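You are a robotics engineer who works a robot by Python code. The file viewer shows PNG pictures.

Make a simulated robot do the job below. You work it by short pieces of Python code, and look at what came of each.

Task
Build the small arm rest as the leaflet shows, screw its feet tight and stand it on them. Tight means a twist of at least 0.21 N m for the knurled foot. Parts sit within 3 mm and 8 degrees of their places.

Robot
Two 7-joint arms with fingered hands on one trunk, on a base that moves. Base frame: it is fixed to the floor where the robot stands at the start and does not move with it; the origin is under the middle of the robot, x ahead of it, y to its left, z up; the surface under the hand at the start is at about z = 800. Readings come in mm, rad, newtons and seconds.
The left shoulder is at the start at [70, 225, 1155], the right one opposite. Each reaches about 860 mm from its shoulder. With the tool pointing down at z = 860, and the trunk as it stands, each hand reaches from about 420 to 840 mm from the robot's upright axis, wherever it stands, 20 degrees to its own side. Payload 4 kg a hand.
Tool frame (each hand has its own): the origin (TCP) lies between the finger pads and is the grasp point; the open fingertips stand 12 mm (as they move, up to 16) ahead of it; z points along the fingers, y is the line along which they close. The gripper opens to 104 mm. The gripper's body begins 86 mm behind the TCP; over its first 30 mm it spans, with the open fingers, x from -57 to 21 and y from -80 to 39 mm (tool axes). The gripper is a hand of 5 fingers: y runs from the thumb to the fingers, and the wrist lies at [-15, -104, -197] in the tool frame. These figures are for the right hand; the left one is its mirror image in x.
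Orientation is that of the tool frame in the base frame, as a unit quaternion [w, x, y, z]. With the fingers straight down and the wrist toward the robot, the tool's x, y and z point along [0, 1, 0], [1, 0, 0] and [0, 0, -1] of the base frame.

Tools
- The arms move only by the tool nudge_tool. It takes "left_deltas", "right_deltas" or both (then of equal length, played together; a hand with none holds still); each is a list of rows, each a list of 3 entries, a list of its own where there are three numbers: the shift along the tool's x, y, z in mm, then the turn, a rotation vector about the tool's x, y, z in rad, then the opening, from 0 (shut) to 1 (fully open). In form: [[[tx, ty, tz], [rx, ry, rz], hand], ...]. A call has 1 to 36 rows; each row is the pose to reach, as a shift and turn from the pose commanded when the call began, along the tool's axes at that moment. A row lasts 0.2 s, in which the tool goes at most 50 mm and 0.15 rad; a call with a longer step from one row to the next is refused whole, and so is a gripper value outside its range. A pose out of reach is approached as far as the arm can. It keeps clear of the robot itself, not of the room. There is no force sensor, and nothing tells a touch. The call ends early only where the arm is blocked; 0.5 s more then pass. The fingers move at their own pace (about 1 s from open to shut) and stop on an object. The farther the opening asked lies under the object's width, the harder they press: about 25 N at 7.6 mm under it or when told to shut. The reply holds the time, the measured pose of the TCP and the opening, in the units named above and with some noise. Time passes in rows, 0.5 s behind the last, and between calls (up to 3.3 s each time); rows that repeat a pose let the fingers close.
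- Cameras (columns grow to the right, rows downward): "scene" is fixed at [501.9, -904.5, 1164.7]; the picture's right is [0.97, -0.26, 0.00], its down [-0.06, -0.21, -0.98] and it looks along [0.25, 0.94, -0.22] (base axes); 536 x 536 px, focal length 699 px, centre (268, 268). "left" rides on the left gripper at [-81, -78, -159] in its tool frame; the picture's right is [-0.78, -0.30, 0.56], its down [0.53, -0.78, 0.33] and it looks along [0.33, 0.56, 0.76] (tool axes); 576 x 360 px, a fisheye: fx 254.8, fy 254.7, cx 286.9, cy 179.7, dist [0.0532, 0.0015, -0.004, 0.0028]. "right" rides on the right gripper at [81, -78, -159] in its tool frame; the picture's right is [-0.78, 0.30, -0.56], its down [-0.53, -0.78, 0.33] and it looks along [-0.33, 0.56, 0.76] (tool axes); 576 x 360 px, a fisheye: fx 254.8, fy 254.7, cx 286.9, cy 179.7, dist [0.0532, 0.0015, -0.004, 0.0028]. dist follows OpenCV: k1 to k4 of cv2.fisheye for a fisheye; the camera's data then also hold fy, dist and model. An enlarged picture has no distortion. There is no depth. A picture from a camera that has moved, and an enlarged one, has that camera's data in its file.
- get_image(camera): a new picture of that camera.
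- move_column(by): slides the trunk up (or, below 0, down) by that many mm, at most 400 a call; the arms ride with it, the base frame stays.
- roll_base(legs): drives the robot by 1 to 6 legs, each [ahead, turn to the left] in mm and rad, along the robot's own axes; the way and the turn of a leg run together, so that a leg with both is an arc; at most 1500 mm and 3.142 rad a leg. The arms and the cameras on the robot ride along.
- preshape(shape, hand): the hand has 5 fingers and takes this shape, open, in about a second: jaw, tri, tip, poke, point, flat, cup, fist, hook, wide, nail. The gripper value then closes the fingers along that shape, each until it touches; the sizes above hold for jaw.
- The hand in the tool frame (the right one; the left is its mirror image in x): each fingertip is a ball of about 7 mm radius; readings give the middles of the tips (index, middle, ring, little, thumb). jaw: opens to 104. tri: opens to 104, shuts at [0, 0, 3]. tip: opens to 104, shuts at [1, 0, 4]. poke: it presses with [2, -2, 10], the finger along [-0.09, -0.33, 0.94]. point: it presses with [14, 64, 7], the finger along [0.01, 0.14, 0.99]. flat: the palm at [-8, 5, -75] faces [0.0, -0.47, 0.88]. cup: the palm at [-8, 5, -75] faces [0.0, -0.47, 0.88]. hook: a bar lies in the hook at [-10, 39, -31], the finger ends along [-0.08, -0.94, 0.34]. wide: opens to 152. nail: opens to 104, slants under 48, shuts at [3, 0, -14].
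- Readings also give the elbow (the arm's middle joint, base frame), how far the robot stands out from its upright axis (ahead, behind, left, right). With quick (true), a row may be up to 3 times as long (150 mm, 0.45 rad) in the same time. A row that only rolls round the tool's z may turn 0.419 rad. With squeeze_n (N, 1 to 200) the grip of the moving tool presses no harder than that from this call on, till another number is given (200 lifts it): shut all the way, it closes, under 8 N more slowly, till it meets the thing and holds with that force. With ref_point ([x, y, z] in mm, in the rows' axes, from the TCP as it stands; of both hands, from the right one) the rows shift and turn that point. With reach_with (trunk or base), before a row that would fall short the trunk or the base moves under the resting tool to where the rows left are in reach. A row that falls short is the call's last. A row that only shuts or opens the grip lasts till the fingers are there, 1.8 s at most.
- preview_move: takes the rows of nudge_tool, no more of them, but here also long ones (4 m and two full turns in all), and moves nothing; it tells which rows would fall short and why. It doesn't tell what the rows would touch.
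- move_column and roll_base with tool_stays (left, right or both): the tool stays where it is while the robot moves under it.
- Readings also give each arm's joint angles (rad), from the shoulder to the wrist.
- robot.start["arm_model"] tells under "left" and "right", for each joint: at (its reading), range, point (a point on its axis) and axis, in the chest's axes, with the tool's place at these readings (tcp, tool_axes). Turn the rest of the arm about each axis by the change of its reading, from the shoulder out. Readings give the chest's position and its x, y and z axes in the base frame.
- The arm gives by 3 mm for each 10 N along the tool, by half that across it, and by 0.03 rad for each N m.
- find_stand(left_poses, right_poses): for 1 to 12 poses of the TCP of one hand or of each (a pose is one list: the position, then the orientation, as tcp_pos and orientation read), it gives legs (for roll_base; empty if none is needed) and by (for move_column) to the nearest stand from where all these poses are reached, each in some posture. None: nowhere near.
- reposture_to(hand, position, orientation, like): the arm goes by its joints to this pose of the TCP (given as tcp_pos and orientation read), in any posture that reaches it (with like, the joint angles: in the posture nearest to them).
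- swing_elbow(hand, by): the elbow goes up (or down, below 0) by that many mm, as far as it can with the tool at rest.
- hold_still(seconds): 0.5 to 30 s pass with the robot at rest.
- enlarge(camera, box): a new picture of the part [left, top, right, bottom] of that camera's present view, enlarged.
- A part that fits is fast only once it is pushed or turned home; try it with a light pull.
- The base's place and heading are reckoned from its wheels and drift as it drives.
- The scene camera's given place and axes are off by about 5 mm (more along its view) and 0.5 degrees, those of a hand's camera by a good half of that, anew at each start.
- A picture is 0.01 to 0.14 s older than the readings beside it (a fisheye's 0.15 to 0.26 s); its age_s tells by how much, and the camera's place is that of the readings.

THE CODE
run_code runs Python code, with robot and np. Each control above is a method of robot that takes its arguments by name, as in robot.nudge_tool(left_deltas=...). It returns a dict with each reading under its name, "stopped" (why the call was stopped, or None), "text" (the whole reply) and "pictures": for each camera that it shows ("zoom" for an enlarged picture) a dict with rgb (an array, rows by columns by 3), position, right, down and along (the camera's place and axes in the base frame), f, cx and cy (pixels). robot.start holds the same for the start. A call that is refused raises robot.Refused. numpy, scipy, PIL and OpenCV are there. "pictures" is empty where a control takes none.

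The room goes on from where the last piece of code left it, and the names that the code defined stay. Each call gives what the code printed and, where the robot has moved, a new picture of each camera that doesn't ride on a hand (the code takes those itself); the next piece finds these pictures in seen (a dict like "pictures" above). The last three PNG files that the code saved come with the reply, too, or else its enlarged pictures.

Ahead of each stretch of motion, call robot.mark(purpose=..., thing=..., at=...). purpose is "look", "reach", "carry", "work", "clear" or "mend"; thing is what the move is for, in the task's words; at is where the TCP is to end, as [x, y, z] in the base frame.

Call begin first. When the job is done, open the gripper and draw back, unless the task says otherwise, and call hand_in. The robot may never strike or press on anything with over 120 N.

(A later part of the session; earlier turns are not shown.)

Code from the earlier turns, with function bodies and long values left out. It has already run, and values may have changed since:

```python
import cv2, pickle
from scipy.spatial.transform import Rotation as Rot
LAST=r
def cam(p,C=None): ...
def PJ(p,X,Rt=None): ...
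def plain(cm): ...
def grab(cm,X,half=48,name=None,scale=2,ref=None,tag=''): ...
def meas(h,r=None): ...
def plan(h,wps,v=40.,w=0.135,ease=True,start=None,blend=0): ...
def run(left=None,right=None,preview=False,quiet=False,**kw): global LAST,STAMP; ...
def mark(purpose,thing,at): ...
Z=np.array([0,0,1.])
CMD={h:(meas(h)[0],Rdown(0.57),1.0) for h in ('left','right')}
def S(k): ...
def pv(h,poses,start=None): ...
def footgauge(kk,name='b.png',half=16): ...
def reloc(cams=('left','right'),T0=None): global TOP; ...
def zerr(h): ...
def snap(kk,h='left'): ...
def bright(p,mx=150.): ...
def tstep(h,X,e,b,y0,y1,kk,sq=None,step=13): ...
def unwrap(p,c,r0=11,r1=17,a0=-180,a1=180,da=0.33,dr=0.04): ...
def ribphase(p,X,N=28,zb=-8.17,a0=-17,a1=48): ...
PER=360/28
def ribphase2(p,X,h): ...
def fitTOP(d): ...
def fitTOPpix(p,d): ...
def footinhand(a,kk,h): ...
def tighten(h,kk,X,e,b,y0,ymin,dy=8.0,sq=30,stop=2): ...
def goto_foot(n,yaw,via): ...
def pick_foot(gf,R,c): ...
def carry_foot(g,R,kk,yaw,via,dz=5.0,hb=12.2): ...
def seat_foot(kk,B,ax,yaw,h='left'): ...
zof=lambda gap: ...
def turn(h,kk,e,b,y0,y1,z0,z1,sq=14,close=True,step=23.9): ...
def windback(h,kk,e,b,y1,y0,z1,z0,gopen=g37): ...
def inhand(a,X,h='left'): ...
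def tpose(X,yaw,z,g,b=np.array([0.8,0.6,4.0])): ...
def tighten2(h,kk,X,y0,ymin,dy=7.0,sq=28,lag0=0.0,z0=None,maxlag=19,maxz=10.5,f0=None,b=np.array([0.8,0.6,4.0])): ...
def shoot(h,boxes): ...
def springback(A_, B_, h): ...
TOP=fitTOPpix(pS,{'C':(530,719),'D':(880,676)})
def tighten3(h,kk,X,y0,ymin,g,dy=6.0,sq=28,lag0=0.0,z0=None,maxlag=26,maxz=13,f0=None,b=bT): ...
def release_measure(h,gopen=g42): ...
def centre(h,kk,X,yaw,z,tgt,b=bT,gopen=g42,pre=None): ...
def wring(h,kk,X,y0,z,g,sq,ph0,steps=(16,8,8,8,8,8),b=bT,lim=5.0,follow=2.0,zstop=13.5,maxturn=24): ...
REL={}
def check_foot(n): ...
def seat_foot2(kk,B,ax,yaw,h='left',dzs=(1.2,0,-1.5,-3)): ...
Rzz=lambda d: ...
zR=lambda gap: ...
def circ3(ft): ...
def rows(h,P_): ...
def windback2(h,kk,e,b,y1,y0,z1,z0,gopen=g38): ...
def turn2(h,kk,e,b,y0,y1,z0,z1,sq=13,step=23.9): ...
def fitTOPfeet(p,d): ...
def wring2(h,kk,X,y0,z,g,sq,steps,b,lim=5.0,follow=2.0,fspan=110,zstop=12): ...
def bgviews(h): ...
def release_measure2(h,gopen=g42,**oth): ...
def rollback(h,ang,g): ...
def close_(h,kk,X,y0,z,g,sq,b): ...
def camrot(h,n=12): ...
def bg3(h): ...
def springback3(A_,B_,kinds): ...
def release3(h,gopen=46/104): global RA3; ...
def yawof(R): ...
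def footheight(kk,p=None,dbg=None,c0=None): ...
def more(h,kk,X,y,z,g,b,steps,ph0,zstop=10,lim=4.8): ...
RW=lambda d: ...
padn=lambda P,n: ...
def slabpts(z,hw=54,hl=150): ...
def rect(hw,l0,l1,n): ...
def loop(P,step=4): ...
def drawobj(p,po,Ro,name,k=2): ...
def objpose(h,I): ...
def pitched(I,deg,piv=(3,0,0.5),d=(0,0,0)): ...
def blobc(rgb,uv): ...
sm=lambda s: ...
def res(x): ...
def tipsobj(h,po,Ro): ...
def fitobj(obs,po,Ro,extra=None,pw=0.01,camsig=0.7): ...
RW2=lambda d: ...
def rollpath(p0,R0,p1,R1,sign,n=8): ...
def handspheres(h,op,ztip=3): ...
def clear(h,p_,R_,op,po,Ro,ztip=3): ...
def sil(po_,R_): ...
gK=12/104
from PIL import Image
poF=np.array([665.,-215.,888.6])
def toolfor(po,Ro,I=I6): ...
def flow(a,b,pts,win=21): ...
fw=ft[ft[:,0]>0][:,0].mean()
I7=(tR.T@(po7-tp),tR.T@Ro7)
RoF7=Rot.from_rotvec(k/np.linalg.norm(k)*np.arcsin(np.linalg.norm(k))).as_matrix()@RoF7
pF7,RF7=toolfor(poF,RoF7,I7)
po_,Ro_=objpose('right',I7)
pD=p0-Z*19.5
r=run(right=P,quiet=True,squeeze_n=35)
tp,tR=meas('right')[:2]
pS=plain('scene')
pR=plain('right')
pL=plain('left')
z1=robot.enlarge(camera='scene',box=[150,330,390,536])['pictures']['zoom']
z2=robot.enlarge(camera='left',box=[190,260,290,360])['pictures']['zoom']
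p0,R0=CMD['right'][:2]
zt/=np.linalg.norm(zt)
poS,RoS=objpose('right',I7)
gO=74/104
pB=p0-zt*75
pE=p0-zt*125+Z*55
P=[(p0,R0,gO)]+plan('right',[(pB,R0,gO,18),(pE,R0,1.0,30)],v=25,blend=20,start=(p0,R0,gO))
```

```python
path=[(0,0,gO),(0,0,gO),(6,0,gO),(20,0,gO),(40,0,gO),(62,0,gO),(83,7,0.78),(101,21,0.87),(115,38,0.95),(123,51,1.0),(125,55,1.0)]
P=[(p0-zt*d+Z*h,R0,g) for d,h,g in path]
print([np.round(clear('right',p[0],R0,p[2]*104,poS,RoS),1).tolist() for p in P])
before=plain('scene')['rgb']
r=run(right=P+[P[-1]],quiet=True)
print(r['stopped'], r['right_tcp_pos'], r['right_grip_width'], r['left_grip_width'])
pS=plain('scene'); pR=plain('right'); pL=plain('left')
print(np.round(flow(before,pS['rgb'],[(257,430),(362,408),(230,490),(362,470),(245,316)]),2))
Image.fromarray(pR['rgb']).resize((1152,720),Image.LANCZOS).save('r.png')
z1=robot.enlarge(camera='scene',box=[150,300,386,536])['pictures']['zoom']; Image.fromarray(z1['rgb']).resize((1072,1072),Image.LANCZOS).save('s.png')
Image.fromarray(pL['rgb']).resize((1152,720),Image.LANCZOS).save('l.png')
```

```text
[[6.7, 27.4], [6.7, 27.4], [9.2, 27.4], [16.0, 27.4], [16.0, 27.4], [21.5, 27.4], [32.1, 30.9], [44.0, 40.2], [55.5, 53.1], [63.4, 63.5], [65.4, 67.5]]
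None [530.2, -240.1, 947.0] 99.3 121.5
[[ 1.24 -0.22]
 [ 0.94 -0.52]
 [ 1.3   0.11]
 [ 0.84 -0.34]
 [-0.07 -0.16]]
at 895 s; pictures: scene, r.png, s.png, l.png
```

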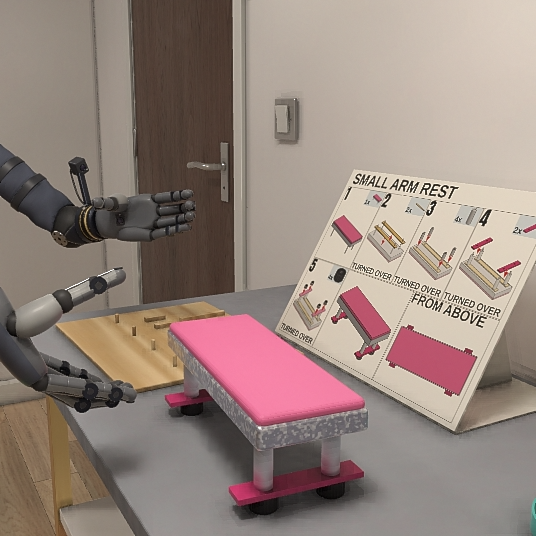

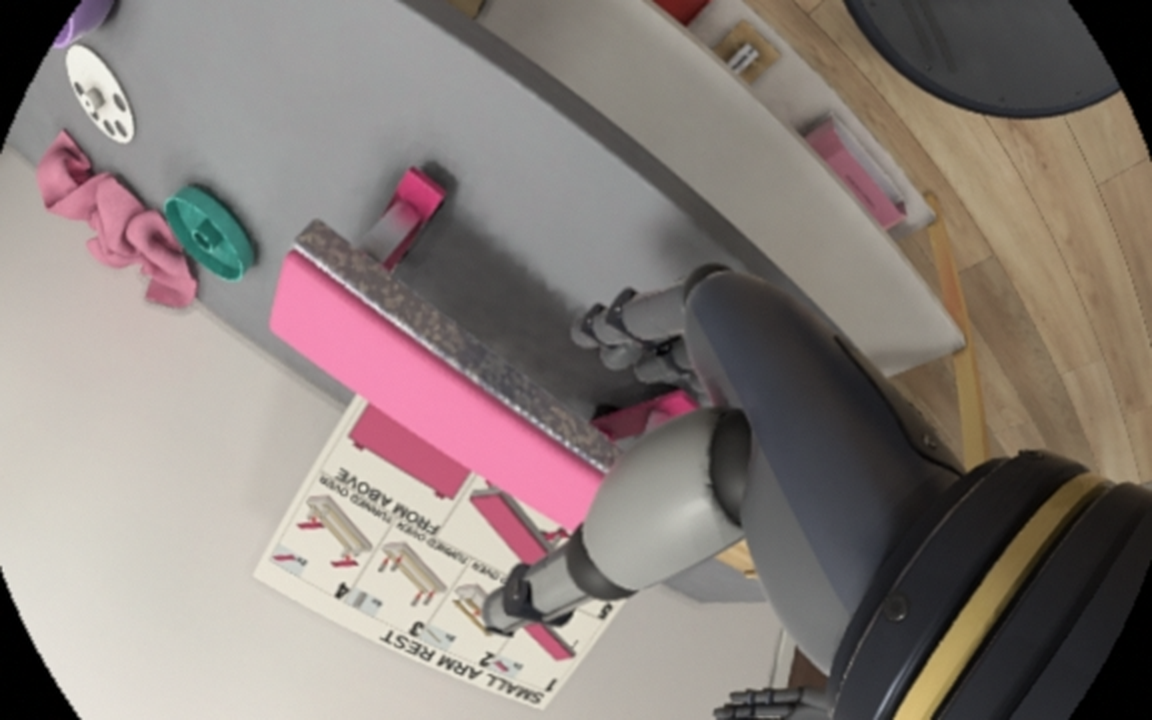

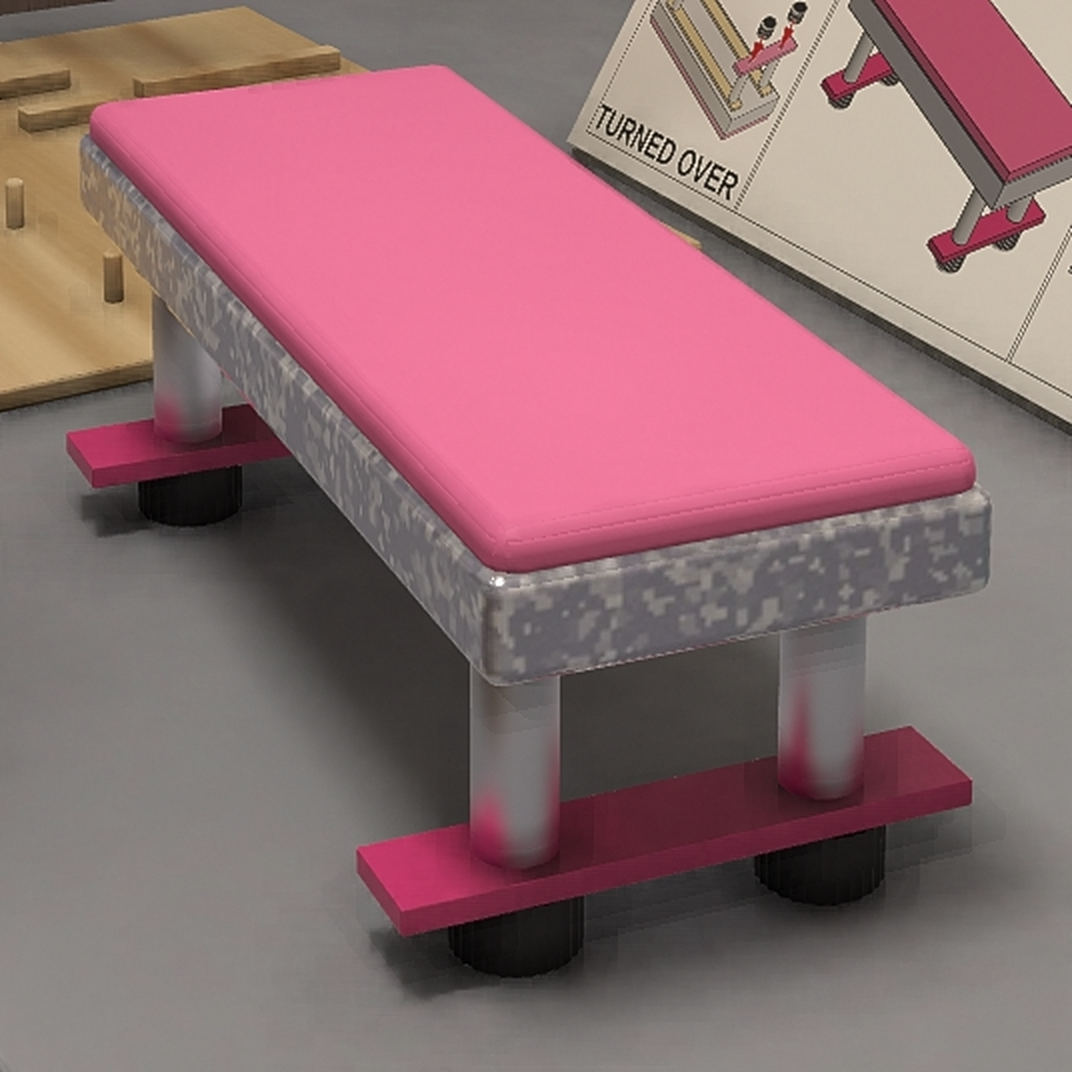

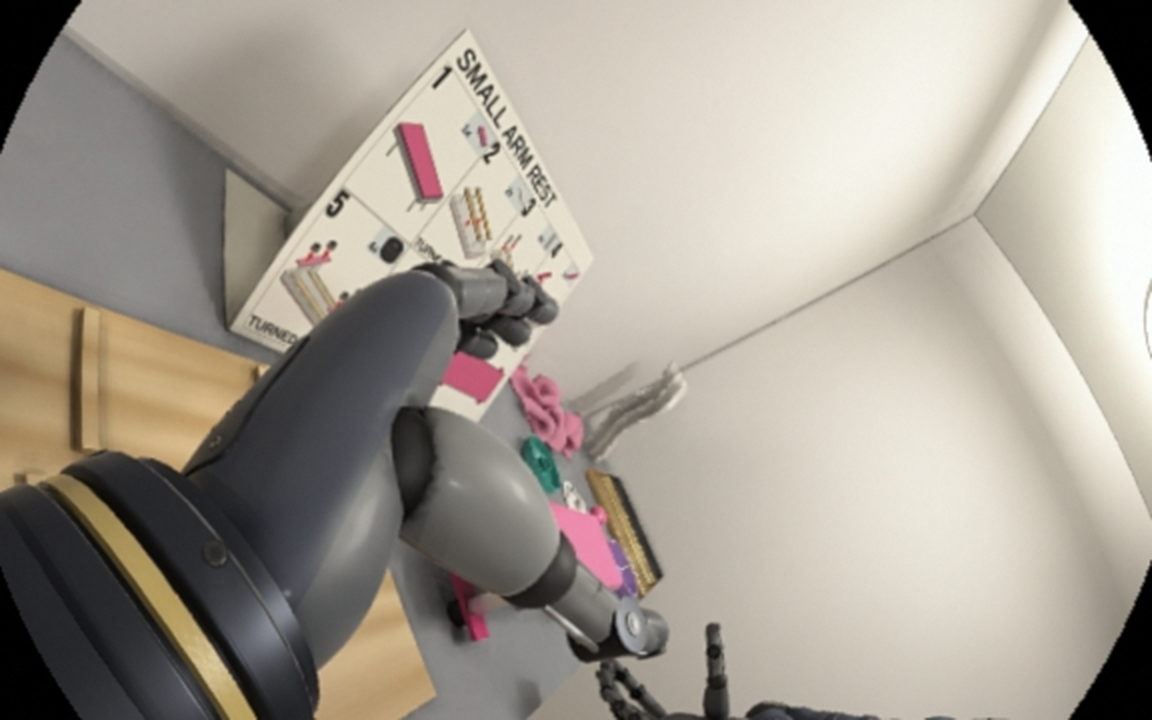

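```python
print(REL)
ims=[]
for box in ([240,475,290,525],[305,458,355,508],[168,378,218,428]):
    acc=[]
    for i in range(4):
        z=robot.enlarge(camera='scene',box=box)['pictures']['zoom']; acc.append(z['rgb'].astype(float))
    a=np.mean(acc,0); ims.append(np.clip(255*(a/255)**0.6*1.6,0,255).astype(np.uint8))
print(ims[0].shape)
Image.fromarray(np.hstack(ims)).save('feet.png')
```

```text
{'A': np.float64(9.84986591107123), 'B': np.float64(0.20254825707892188), 'C': 4.0, 'D': 3.0}
(536, 536, 3)
at 895 s; pictures: feet.png
```

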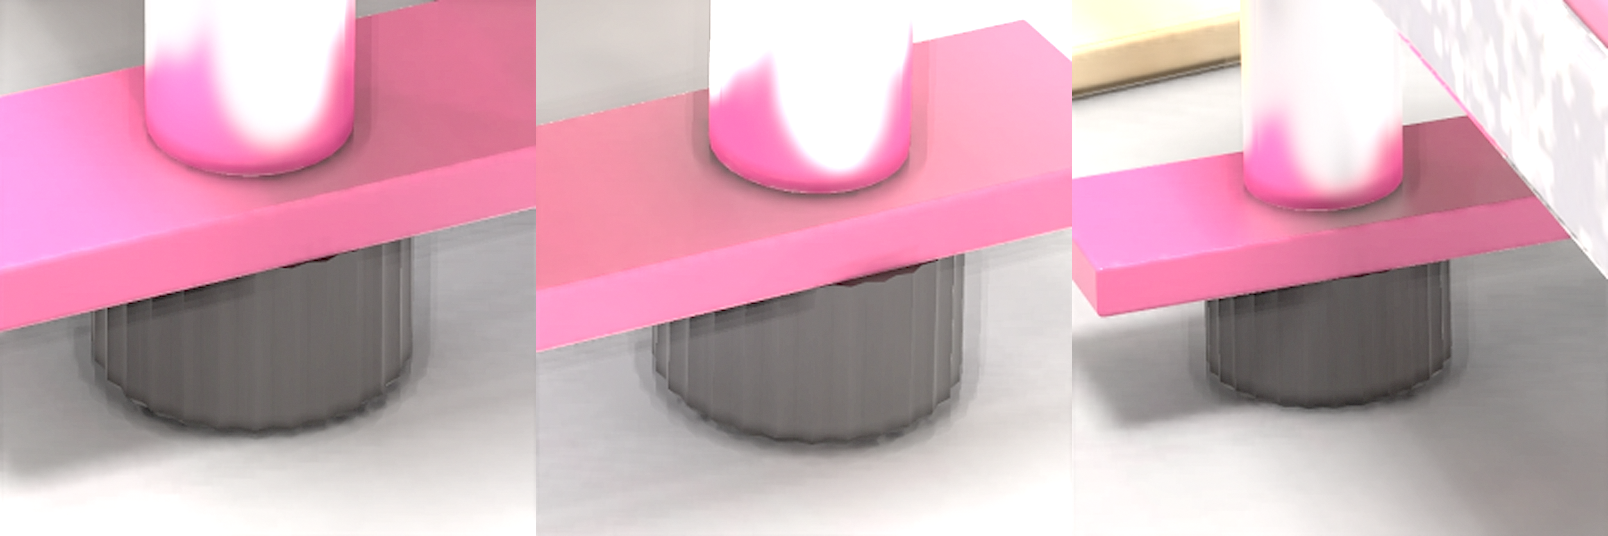

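```python
from scipy.ndimage import map_coordinates
pS=plain('scene')
# corners read in the enlarged picture (box 150,300..386,536 at 1072 px)
k_=236/1072; U=lambda u,v:((150+u*k_)*2,(300+v*k_)*2)
obs=[(pS,(-64.3,127.4,65),U(402,912),1),(pS,(-64.3,127.4,71),U(402,936),1),(pS,(-64.3,102,65),U(357,848),1),(pS,(-64.3,102,71),U(358,870),1),
     (pS,(64.3,127.4,65),U(972,782),1),(pS,(64.3,127.4,71),U(971,804),1),(pS,(64.3,102,65),U(911,727),1),
     (pS,(-64.3,-102,65),U(92,469),1),(pS,(-64.3,-102,71),U(93,487),1),(pS,(-64.3,-127.4,65),U(66,433),1),(pS,(-64.3,-127.4,71),U(67,450),1),
     (pS,(-53.3,149.3,10.3),U(493,684),0.7),(pS,(53.3,149.3,10.3),U(989,585),0.7)]
po8,Ro8=fitobj(obs,poS,RoS)
print(po8,'tilt',np.degrees(np.arccos(-Ro8[2,2])),'yaw',np.degrees(np.arctan2(Ro8[1,0],Ro8[0,0])))
print('feet z',[round((po8+Ro8@np.array([a*fw,b*114.7,86.6]))[2],1) for a in(-1,1) for b in (1,-1)])
drawobj(pS,po8,Ro8,'s.png')
yaw8=np.degrees(np.arctan2(Ro8[1,0],Ro8[0,0]))
ims=[]
for nm,a,b in (('near-w,+l',-1,1),('far+w,+l',1,1),('near-w,-l',-1,-1)):
    X=po8+Ro8@np.array([a*fw,b*114.7,86.0])
    ps=[grab('scene',X+6*Z,19) for i in range(5)]; p=ps[0]
    G=cv2.GaussianBlur(np.mean([q['rgb'].astype(np.float32).mean(2) for q in ps],0),(0,0),1.2)
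    R_,t_=cam(p); c=X.copy(); az=np.arctan2(t_[1]-c[1],t_[0]-c[0])
    for it in range(4):
        th=az+np.radians(np.arange(-58,58.1,0.75)); tt=np.arange(-2.5,2.5,0.03) if it<2 else np.arange(-1.2,1.2,0.02)
        ring=c+13.5*np.c_[np.cos(th),np.sin(th),0*th]
        Pp=ring[:,None]-tt[None,:,None]*Z; uv=PJ(p,Pp.reshape(-1,3)).reshape(Pp.shape[:-1]+(2,))
        I=map_coordinates(G,[uv[...,1]-.5,uv[...,0]-.5],order=3,mode='nearest'); D=np.gradient(np.log(I+5),axis=1); j=D.argmax(1); e=tt[j]
        Q=ring-e[:,None]*Z; Q=t_+(Q-t_)*((c[2]-t_[2])/(Q[:,2]-t_[2]))[:,None]
        a_=np.arctan2(Q[:,1]-c[1],Q[:,0]-c[0]); r_=np.hypot(Q[:,0]-c[0],Q[:,1]-c[1]); w=np.ones(len(r_))
        A_=np.c_[np.cos(a_),np.sin(a_),np.cos(28*a_),np.sin(28*a_)]
        for k in range(8):
            co=np.linalg.lstsq(A_*w[:,None],(r_-13.5)*w,rcond=None)[0]; ee=r_-13.5-A_@co; w=1/np.sqrt(1+(ee/0.1)**2)
        c[:2]+=co[:2]
    ph=np.degrees(np.arctan2(co[3],co[2]))/28
    print(nm,'amp %.2f res %.2f'%(np.hypot(co[2],co[3]),np.median(np.abs(ee))),'rel (as when upside down) %.1f'%((yaw8-ph)%PER),np.round(c-X,2))
    im=(255*np.clip(G/90.,0,1)**0.7).astype(np.uint8); im=np.dstack([im]*3).copy()
    for i_,jj in enumerate(j): cv2.circle(im,(int(uv[i_,jj,0]*8),int(uv[i_,jj,1]*8)),6,(0,255,0),-1,cv2.LINE_AA,3)
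    ims.append(im)
Image.fromarray(np.hstack(ims)).save('feet.png')
print(REL,PER,{k:np.round(S(k),1) for k in 'ABCD'},TOP)
```

```text
[ 1.  -1.   0.5 -2.9 -0.3 18.5  0.   0.   0.   0. ] [-0.2 -0.8 -0.2 -0.  -0.  -0.5 -0.1  0.5  0.1 -0.6  0.1  0.3  0.4 -0.4 -0.1 -0.5 -0.2  0.5  0.1 -0.4  0.1  0.7  0.2  0.9  0.   0.9]
[ 665.61 -217.47  888.44] tilt 0.121851008810493 yaw 8.580309575512876
feet z [np.float64(801.9), np.float64(801.6), np.float64(802.0), np.float64(801.8)]
near-w,+l amp 0.16 res 0.10 rel (as when upside down) 9.1 [ 0.16 -1.26  0.  ]
far+w,+l amp 0.11 res 0.24 rel (as when upside down) 0.1 [-0.35 -1.89  0.  ]
near-w,-l amp 0.21 res 0.41 rel (as when upside down) 1.5 [ 0.49 -0.81  0.  ]
{'A': np.float64(9.84986591107123), 'B': np.float64(0.20254825707892188), 'C': 4.0, 'D': 3.0} 12.857142857142858 {'A': array([ 685. , -104. ,  900.5]), 'B': array([ 754.7, -101.2,  900.5]), 'C': array([ 694.3, -333.3,  900.5]), 'D': array([ 764. , -330.2,  900.5])} [ 3.47 -7.34  0.22]
at 895 s; pictures: s.png, feet.png
```

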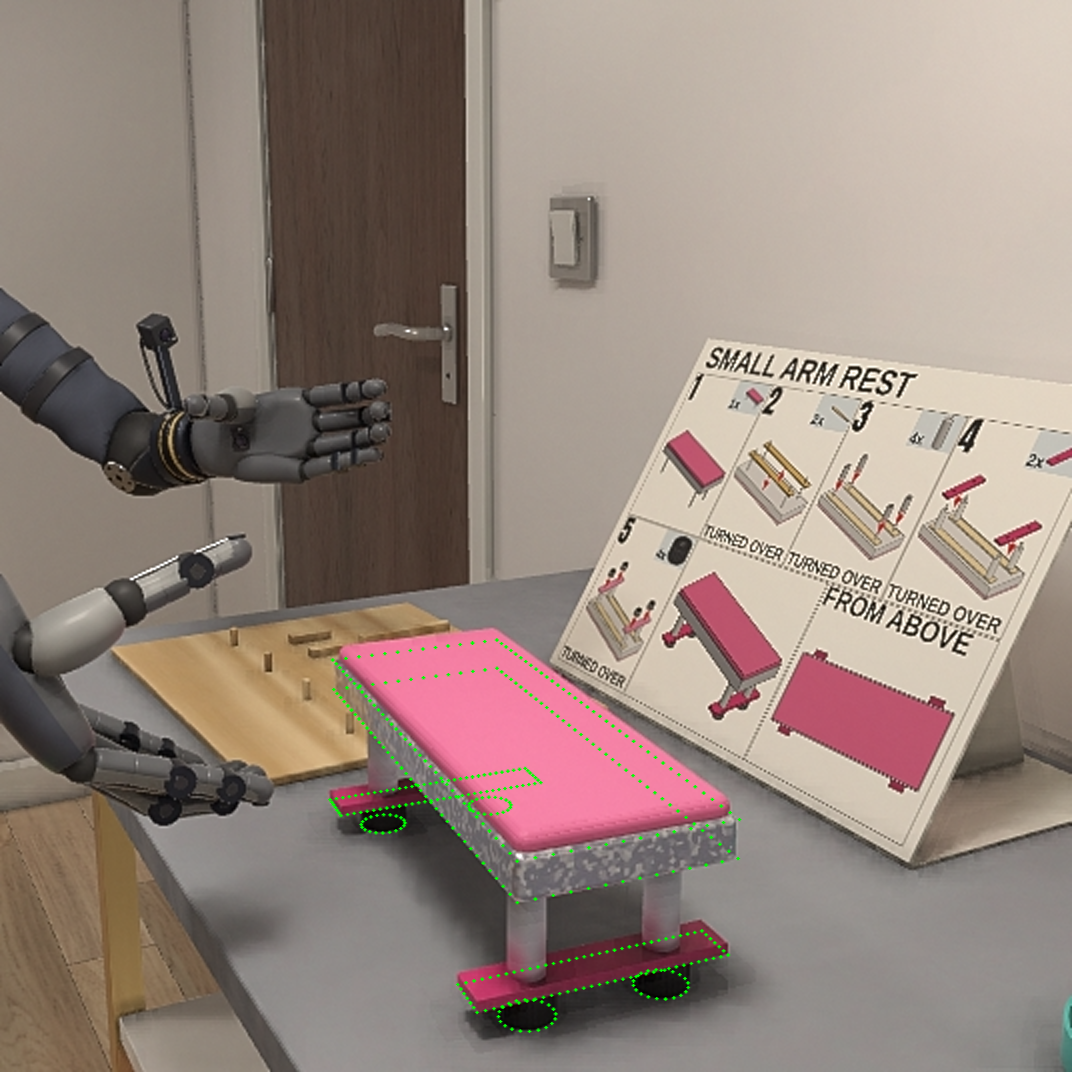

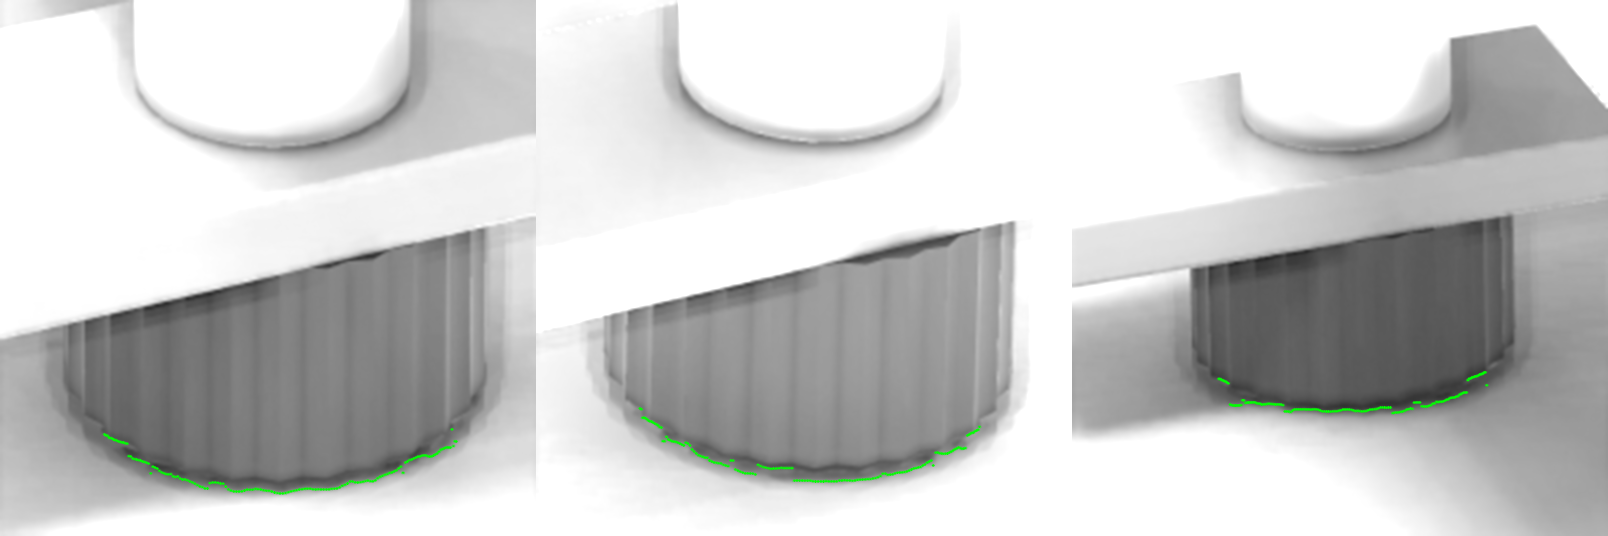

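```python
ims=[]
for nm,a,b in (('A',-1,1),('B',1,1),('C',-1,-1)):
    X=po8+Ro8@np.array([a*fw,b*114.7,86.0])
    ps=[grab('scene',X+6*Z,19) for i in range(8)]; p=ps[0]
    G=cv2.GaussianBlur(np.mean([q['rgb'].astype(np.float32).mean(2) for q in ps],0),(0,0),1.0)
    R_,t_=cam(p); c=X.copy(); az=np.arctan2(t_[1]-c[1],t_[0]-c[0])
    for it in range(5):
        th=az+np.radians(np.arange(-66,66.1,0.75)); tt=np.arange(-1.6,1.0,0.02) if it<2 else np.arange(-0.6,0.6,0.02)
        ring=c+13.75*np.c_[np.cos(th),np.sin(th),0*th]
        Pp=ring[:,None]-tt[None,:,None]*Z; uv=PJ(p,Pp.reshape(-1,3)).reshape(Pp.shape[:-1]+(2,))
        I=map_coordinates(G,[uv[...,1]-.5,uv[...,0]-.5],order=3,mode='nearest'); D=np.gradient(np.log(I+5),axis=1); j=D.argmin(1); e=tt[j]
        Q=ring-e[:,None]*Z; Q=t_+(Q-t_)*((c[2]-t_[2])/(Q[:,2]-t_[2]))[:,None]
        a_=np.arctan2(Q[:,1]-c[1],Q[:,0]-c[0]); r_=np.hypot(Q[:,0]-c[0],Q[:,1]-c[1]); w=np.ones(len(r_))
        A_=np.c_[np.cos(a_),np.sin(a_),np.cos(28*a_),np.sin(28*a_)]
        for k in range(8):
            co=np.linalg.lstsq(A_*w[:,None],(r_-13.75)*w,rcond=None)[0]; ee=r_-13.75-A_@co; w=1/np.sqrt(1+(ee/0.1)**2)
        c[:2]+=co[:2]
    ph=np.degrees(np.arctan2(co[3],co[2]))/28
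    print(nm,'amp %.2f res %.2f'%(np.hypot(co[2],co[3]),np.median(np.abs(ee))),'rel %.1f  was %.1f'%((yaw8-ph)%PER,REL[nm]),np.round(c-X,2))
    im=(255*np.clip(G/90.,0,1)**0.7).astype(np.uint8); im=np.dstack([im]*3).copy()
    for i_,jj in enumerate(j): cv2.circle(im,(int(uv[i_,jj,0]*8),int(uv[i_,jj,1]*8)),6,(0,255,0),-1,cv2.LINE_AA,3)
    ims.append(im)
Image.fromarray(np.hstack(ims)).save('feet.png')
s0=robot.start['pictures']['scene']['rgb']
Image.fromarray(np.hstack([s0,pS['rgb']])).resize((1608,804),Image.LANCZOS).save('cmp.png')
print('leaflet, tray corner, dish moved by px',np.round(flow(s0,pS['rgb'],[(356,172),(456,430),(430,195),(300,354),(532,505)],win=15),2))
z=robot.enlarge(camera='right',box=[270,170,370,240])['pictures']['zoom']; Image.fromarray(np.clip(255*(z['rgb']/255.)**0.6,0,255).astype(np.uint8)).save('d.png')
```

```text
A amp 0.03 res 0.16 rel 12.6  was 9.8 [0.21 0.35 0.  ]
B amp 0.11 res 0.12 rel 1.1  was 0.2 [ 0.21 -0.05  0.  ]
C amp 0.11 res 0.28 rel 1.7  was 4.0 [1.09 0.72 0.  ]
leaflet, tray corner, dish moved by px [[ -0.    -0.  ]
 [ -0.04  -0.03]
 [ -0.    -0.  ]
 [-14.74  -8.53]
 [  0.02   0.06]]
at 895 s; pictures: feet.png, cmp.png, d.png
```

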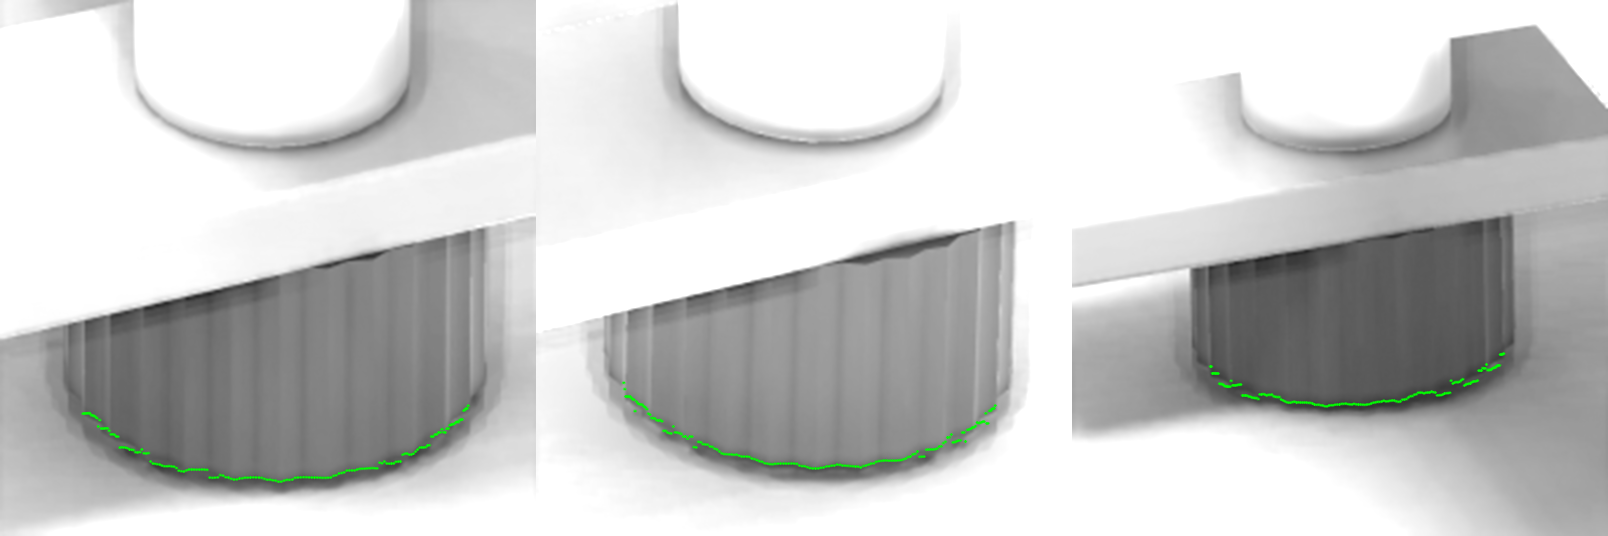

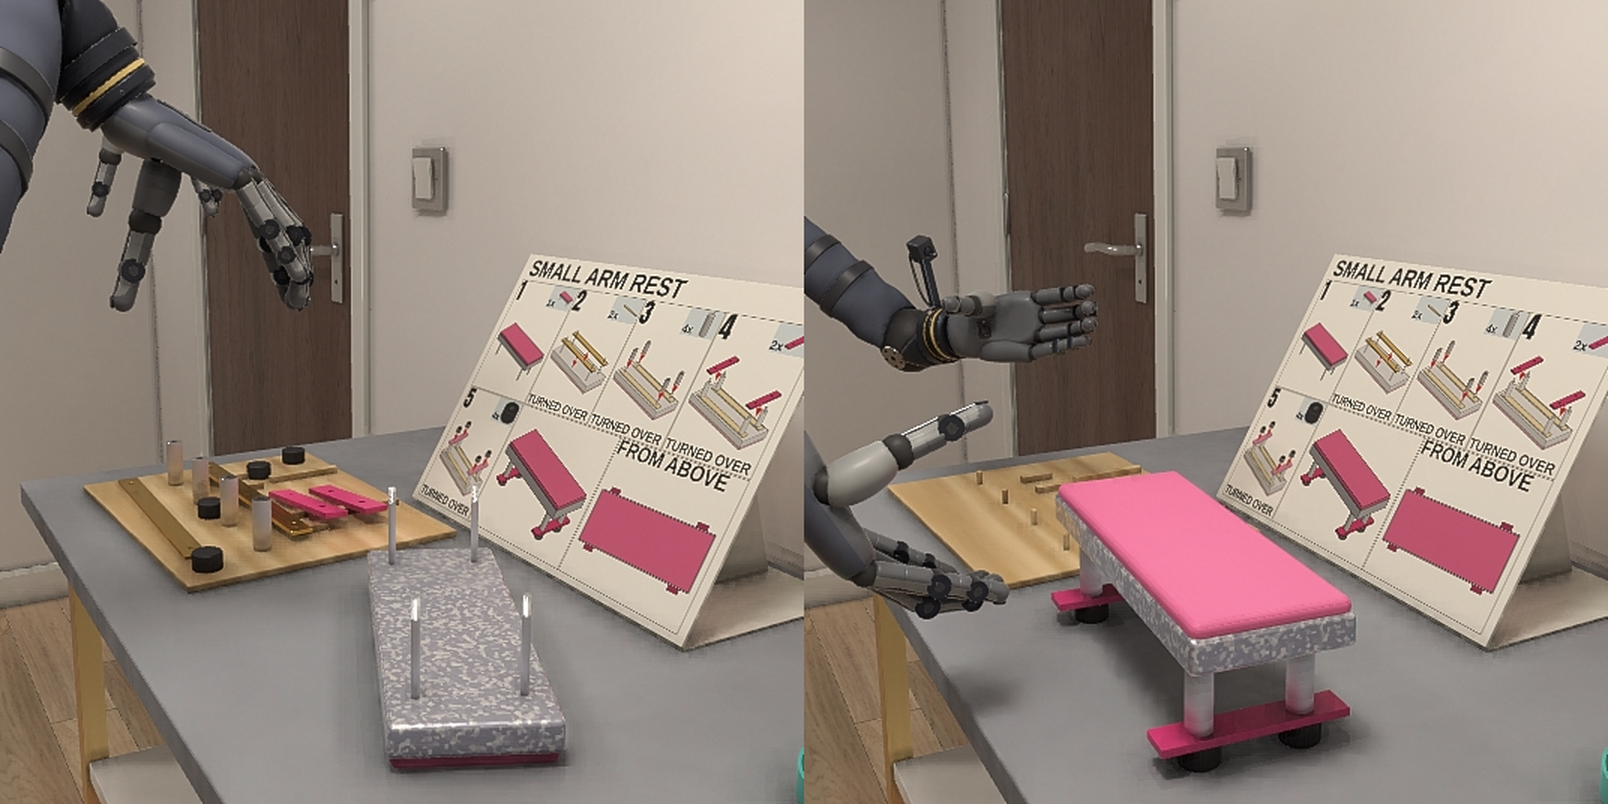

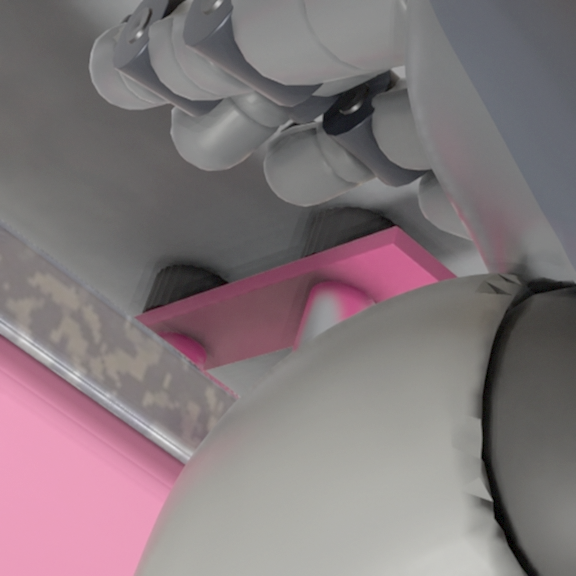

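```python
print('tray corners moved by px',np.round(flow(s0,pS['rgb'],[(58,325),(207,303)],win=9),2))
for nm,a,b in (('A',-1,1),('B',1,1),('C',-1,-1)):
    X=po8+Ro8@np.array([a*fw,b*114.7,86.0])
    ps=[grab('scene',X+6*Z,19) for i in range(8)]; p=ps[0]
    G=cv2.GaussianBlur(np.mean([q['rgb'].astype(np.float32).mean(2) for q in ps],0),(0,0),1.0)
    R_,t_=cam(p); c=X.copy(); az=np.arctan2(t_[1]-c[1],t_[0]-c[0]); lat=np.array([-np.sin(az),np.cos(az),0])
    ss=np.arange(-17,17,0.02); Pp=c+ss[None,:,None]*lat+np.arange(1.5,4.5,0.25)[:,None,None]*Z
    uv=PJ(p,Pp.reshape(-1,3)).reshape(Pp.shape[:-1]+(2,)); I=map_coordinates(G,[uv[...,1]-.5,uv[...,0]-.5],order=3,mode='nearest').mean(0); D=np.gradient(np.log(I+5))
    # the tube above shares the foot's axis: its two sides give the centre
    Pp=c+ss[None,:,None]*lat+np.arange(23,26,0.25)[:,None,None]*Z
    rgb=np.mean([q['rgb'].astype(np.float32) for q in ps],0)
    l_=ss[(ss>-15.2)&(ss<-12.6)][D[(ss>-15.2)&(ss<-12.6)].argmin()]; r_=ss[(ss<15.2)&(ss>12.6)][D[(ss<15.2)&(ss>12.6)].argmax()]
    c=c+lat*(l_+r_)/2
    th=az+np.radians(np.arange(-32,32.1,0.5)); tt=np.arange(-1.2,1.0,0.02)
    ring=c+13.75*np.c_[np.cos(th),np.sin(th),0*th]
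    Pp=ring[:,None]-tt[None,:,None]*Z; uv=PJ(p,Pp.reshape(-1,3)).reshape(Pp.shape[:-1]+(2,))
    I=map_coordinates(G,[uv[...,1]-.5,uv[...,0]-.5],order=3,mode='nearest'); e=tt[np.gradient(np.log(I+5),axis=1).argmin(1)]
    u=th-az; A_=np.c_[np.ones(len(u)),u,u*u,np.cos(28*th),np.sin(28*th)]; w=np.ones(len(u))
    for k in range(8):
        co=np.linalg.lstsq(A_*w[:,None],e*w,rcond=None)[0]; ee=e-A_@co; w=1/np.sqrt(1+(ee/0.05)**2)
    ph=np.degrees(np.arctan2(co[4],co[3]))/28
    print(nm,'sides %.2f %.2f'%(l_,r_),'amp %.3f res %.3f'%(np.hypot(co[3],co[4]),np.median(np.abs(ee))),'rel %.1f  was %.1f'%((yaw8-ph)%PER,REL[nm]))
```

```text
tray corners moved by px [[ -0.26   0.31]
 [-75.58  12.49]]
A sides -13.46 12.90 amp 0.102 res 0.036 rel 7.0  was 9.8
B sides -13.86 13.92 amp 0.114 res 0.017 rel 0.3  was 0.2
C sides -13.10 14.62 amp 0.084 res 0.037 rel 1.1  was 4.0
at 895 s; pictures: 3739_zoom.png, 3741_zoom.png, 3743_zoom.png
```

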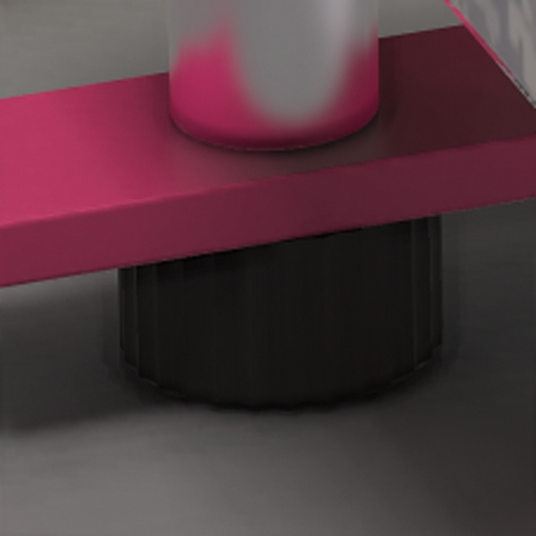

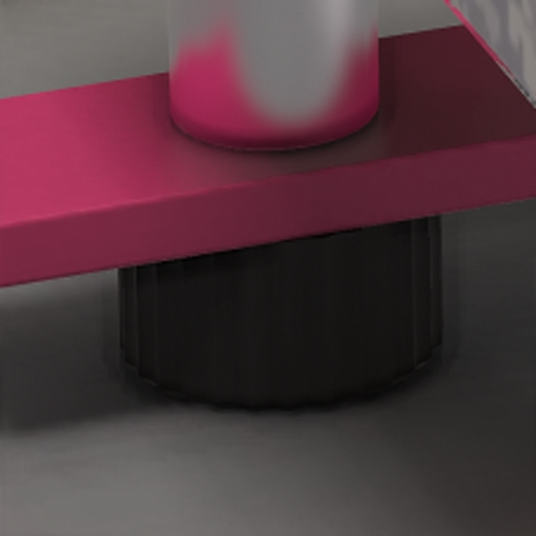

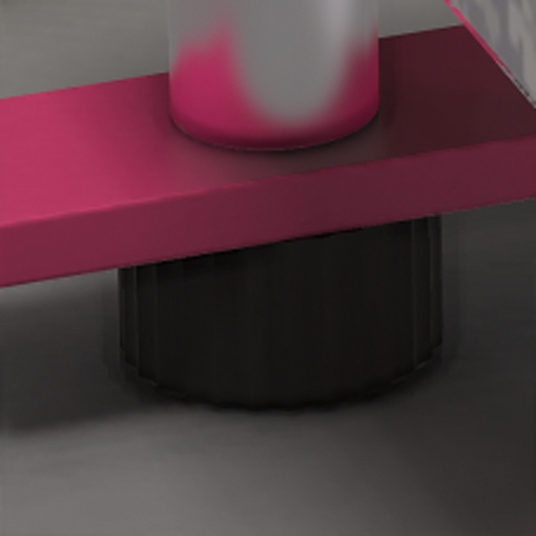

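Request:
hand_in()

```text
Handed in.
```

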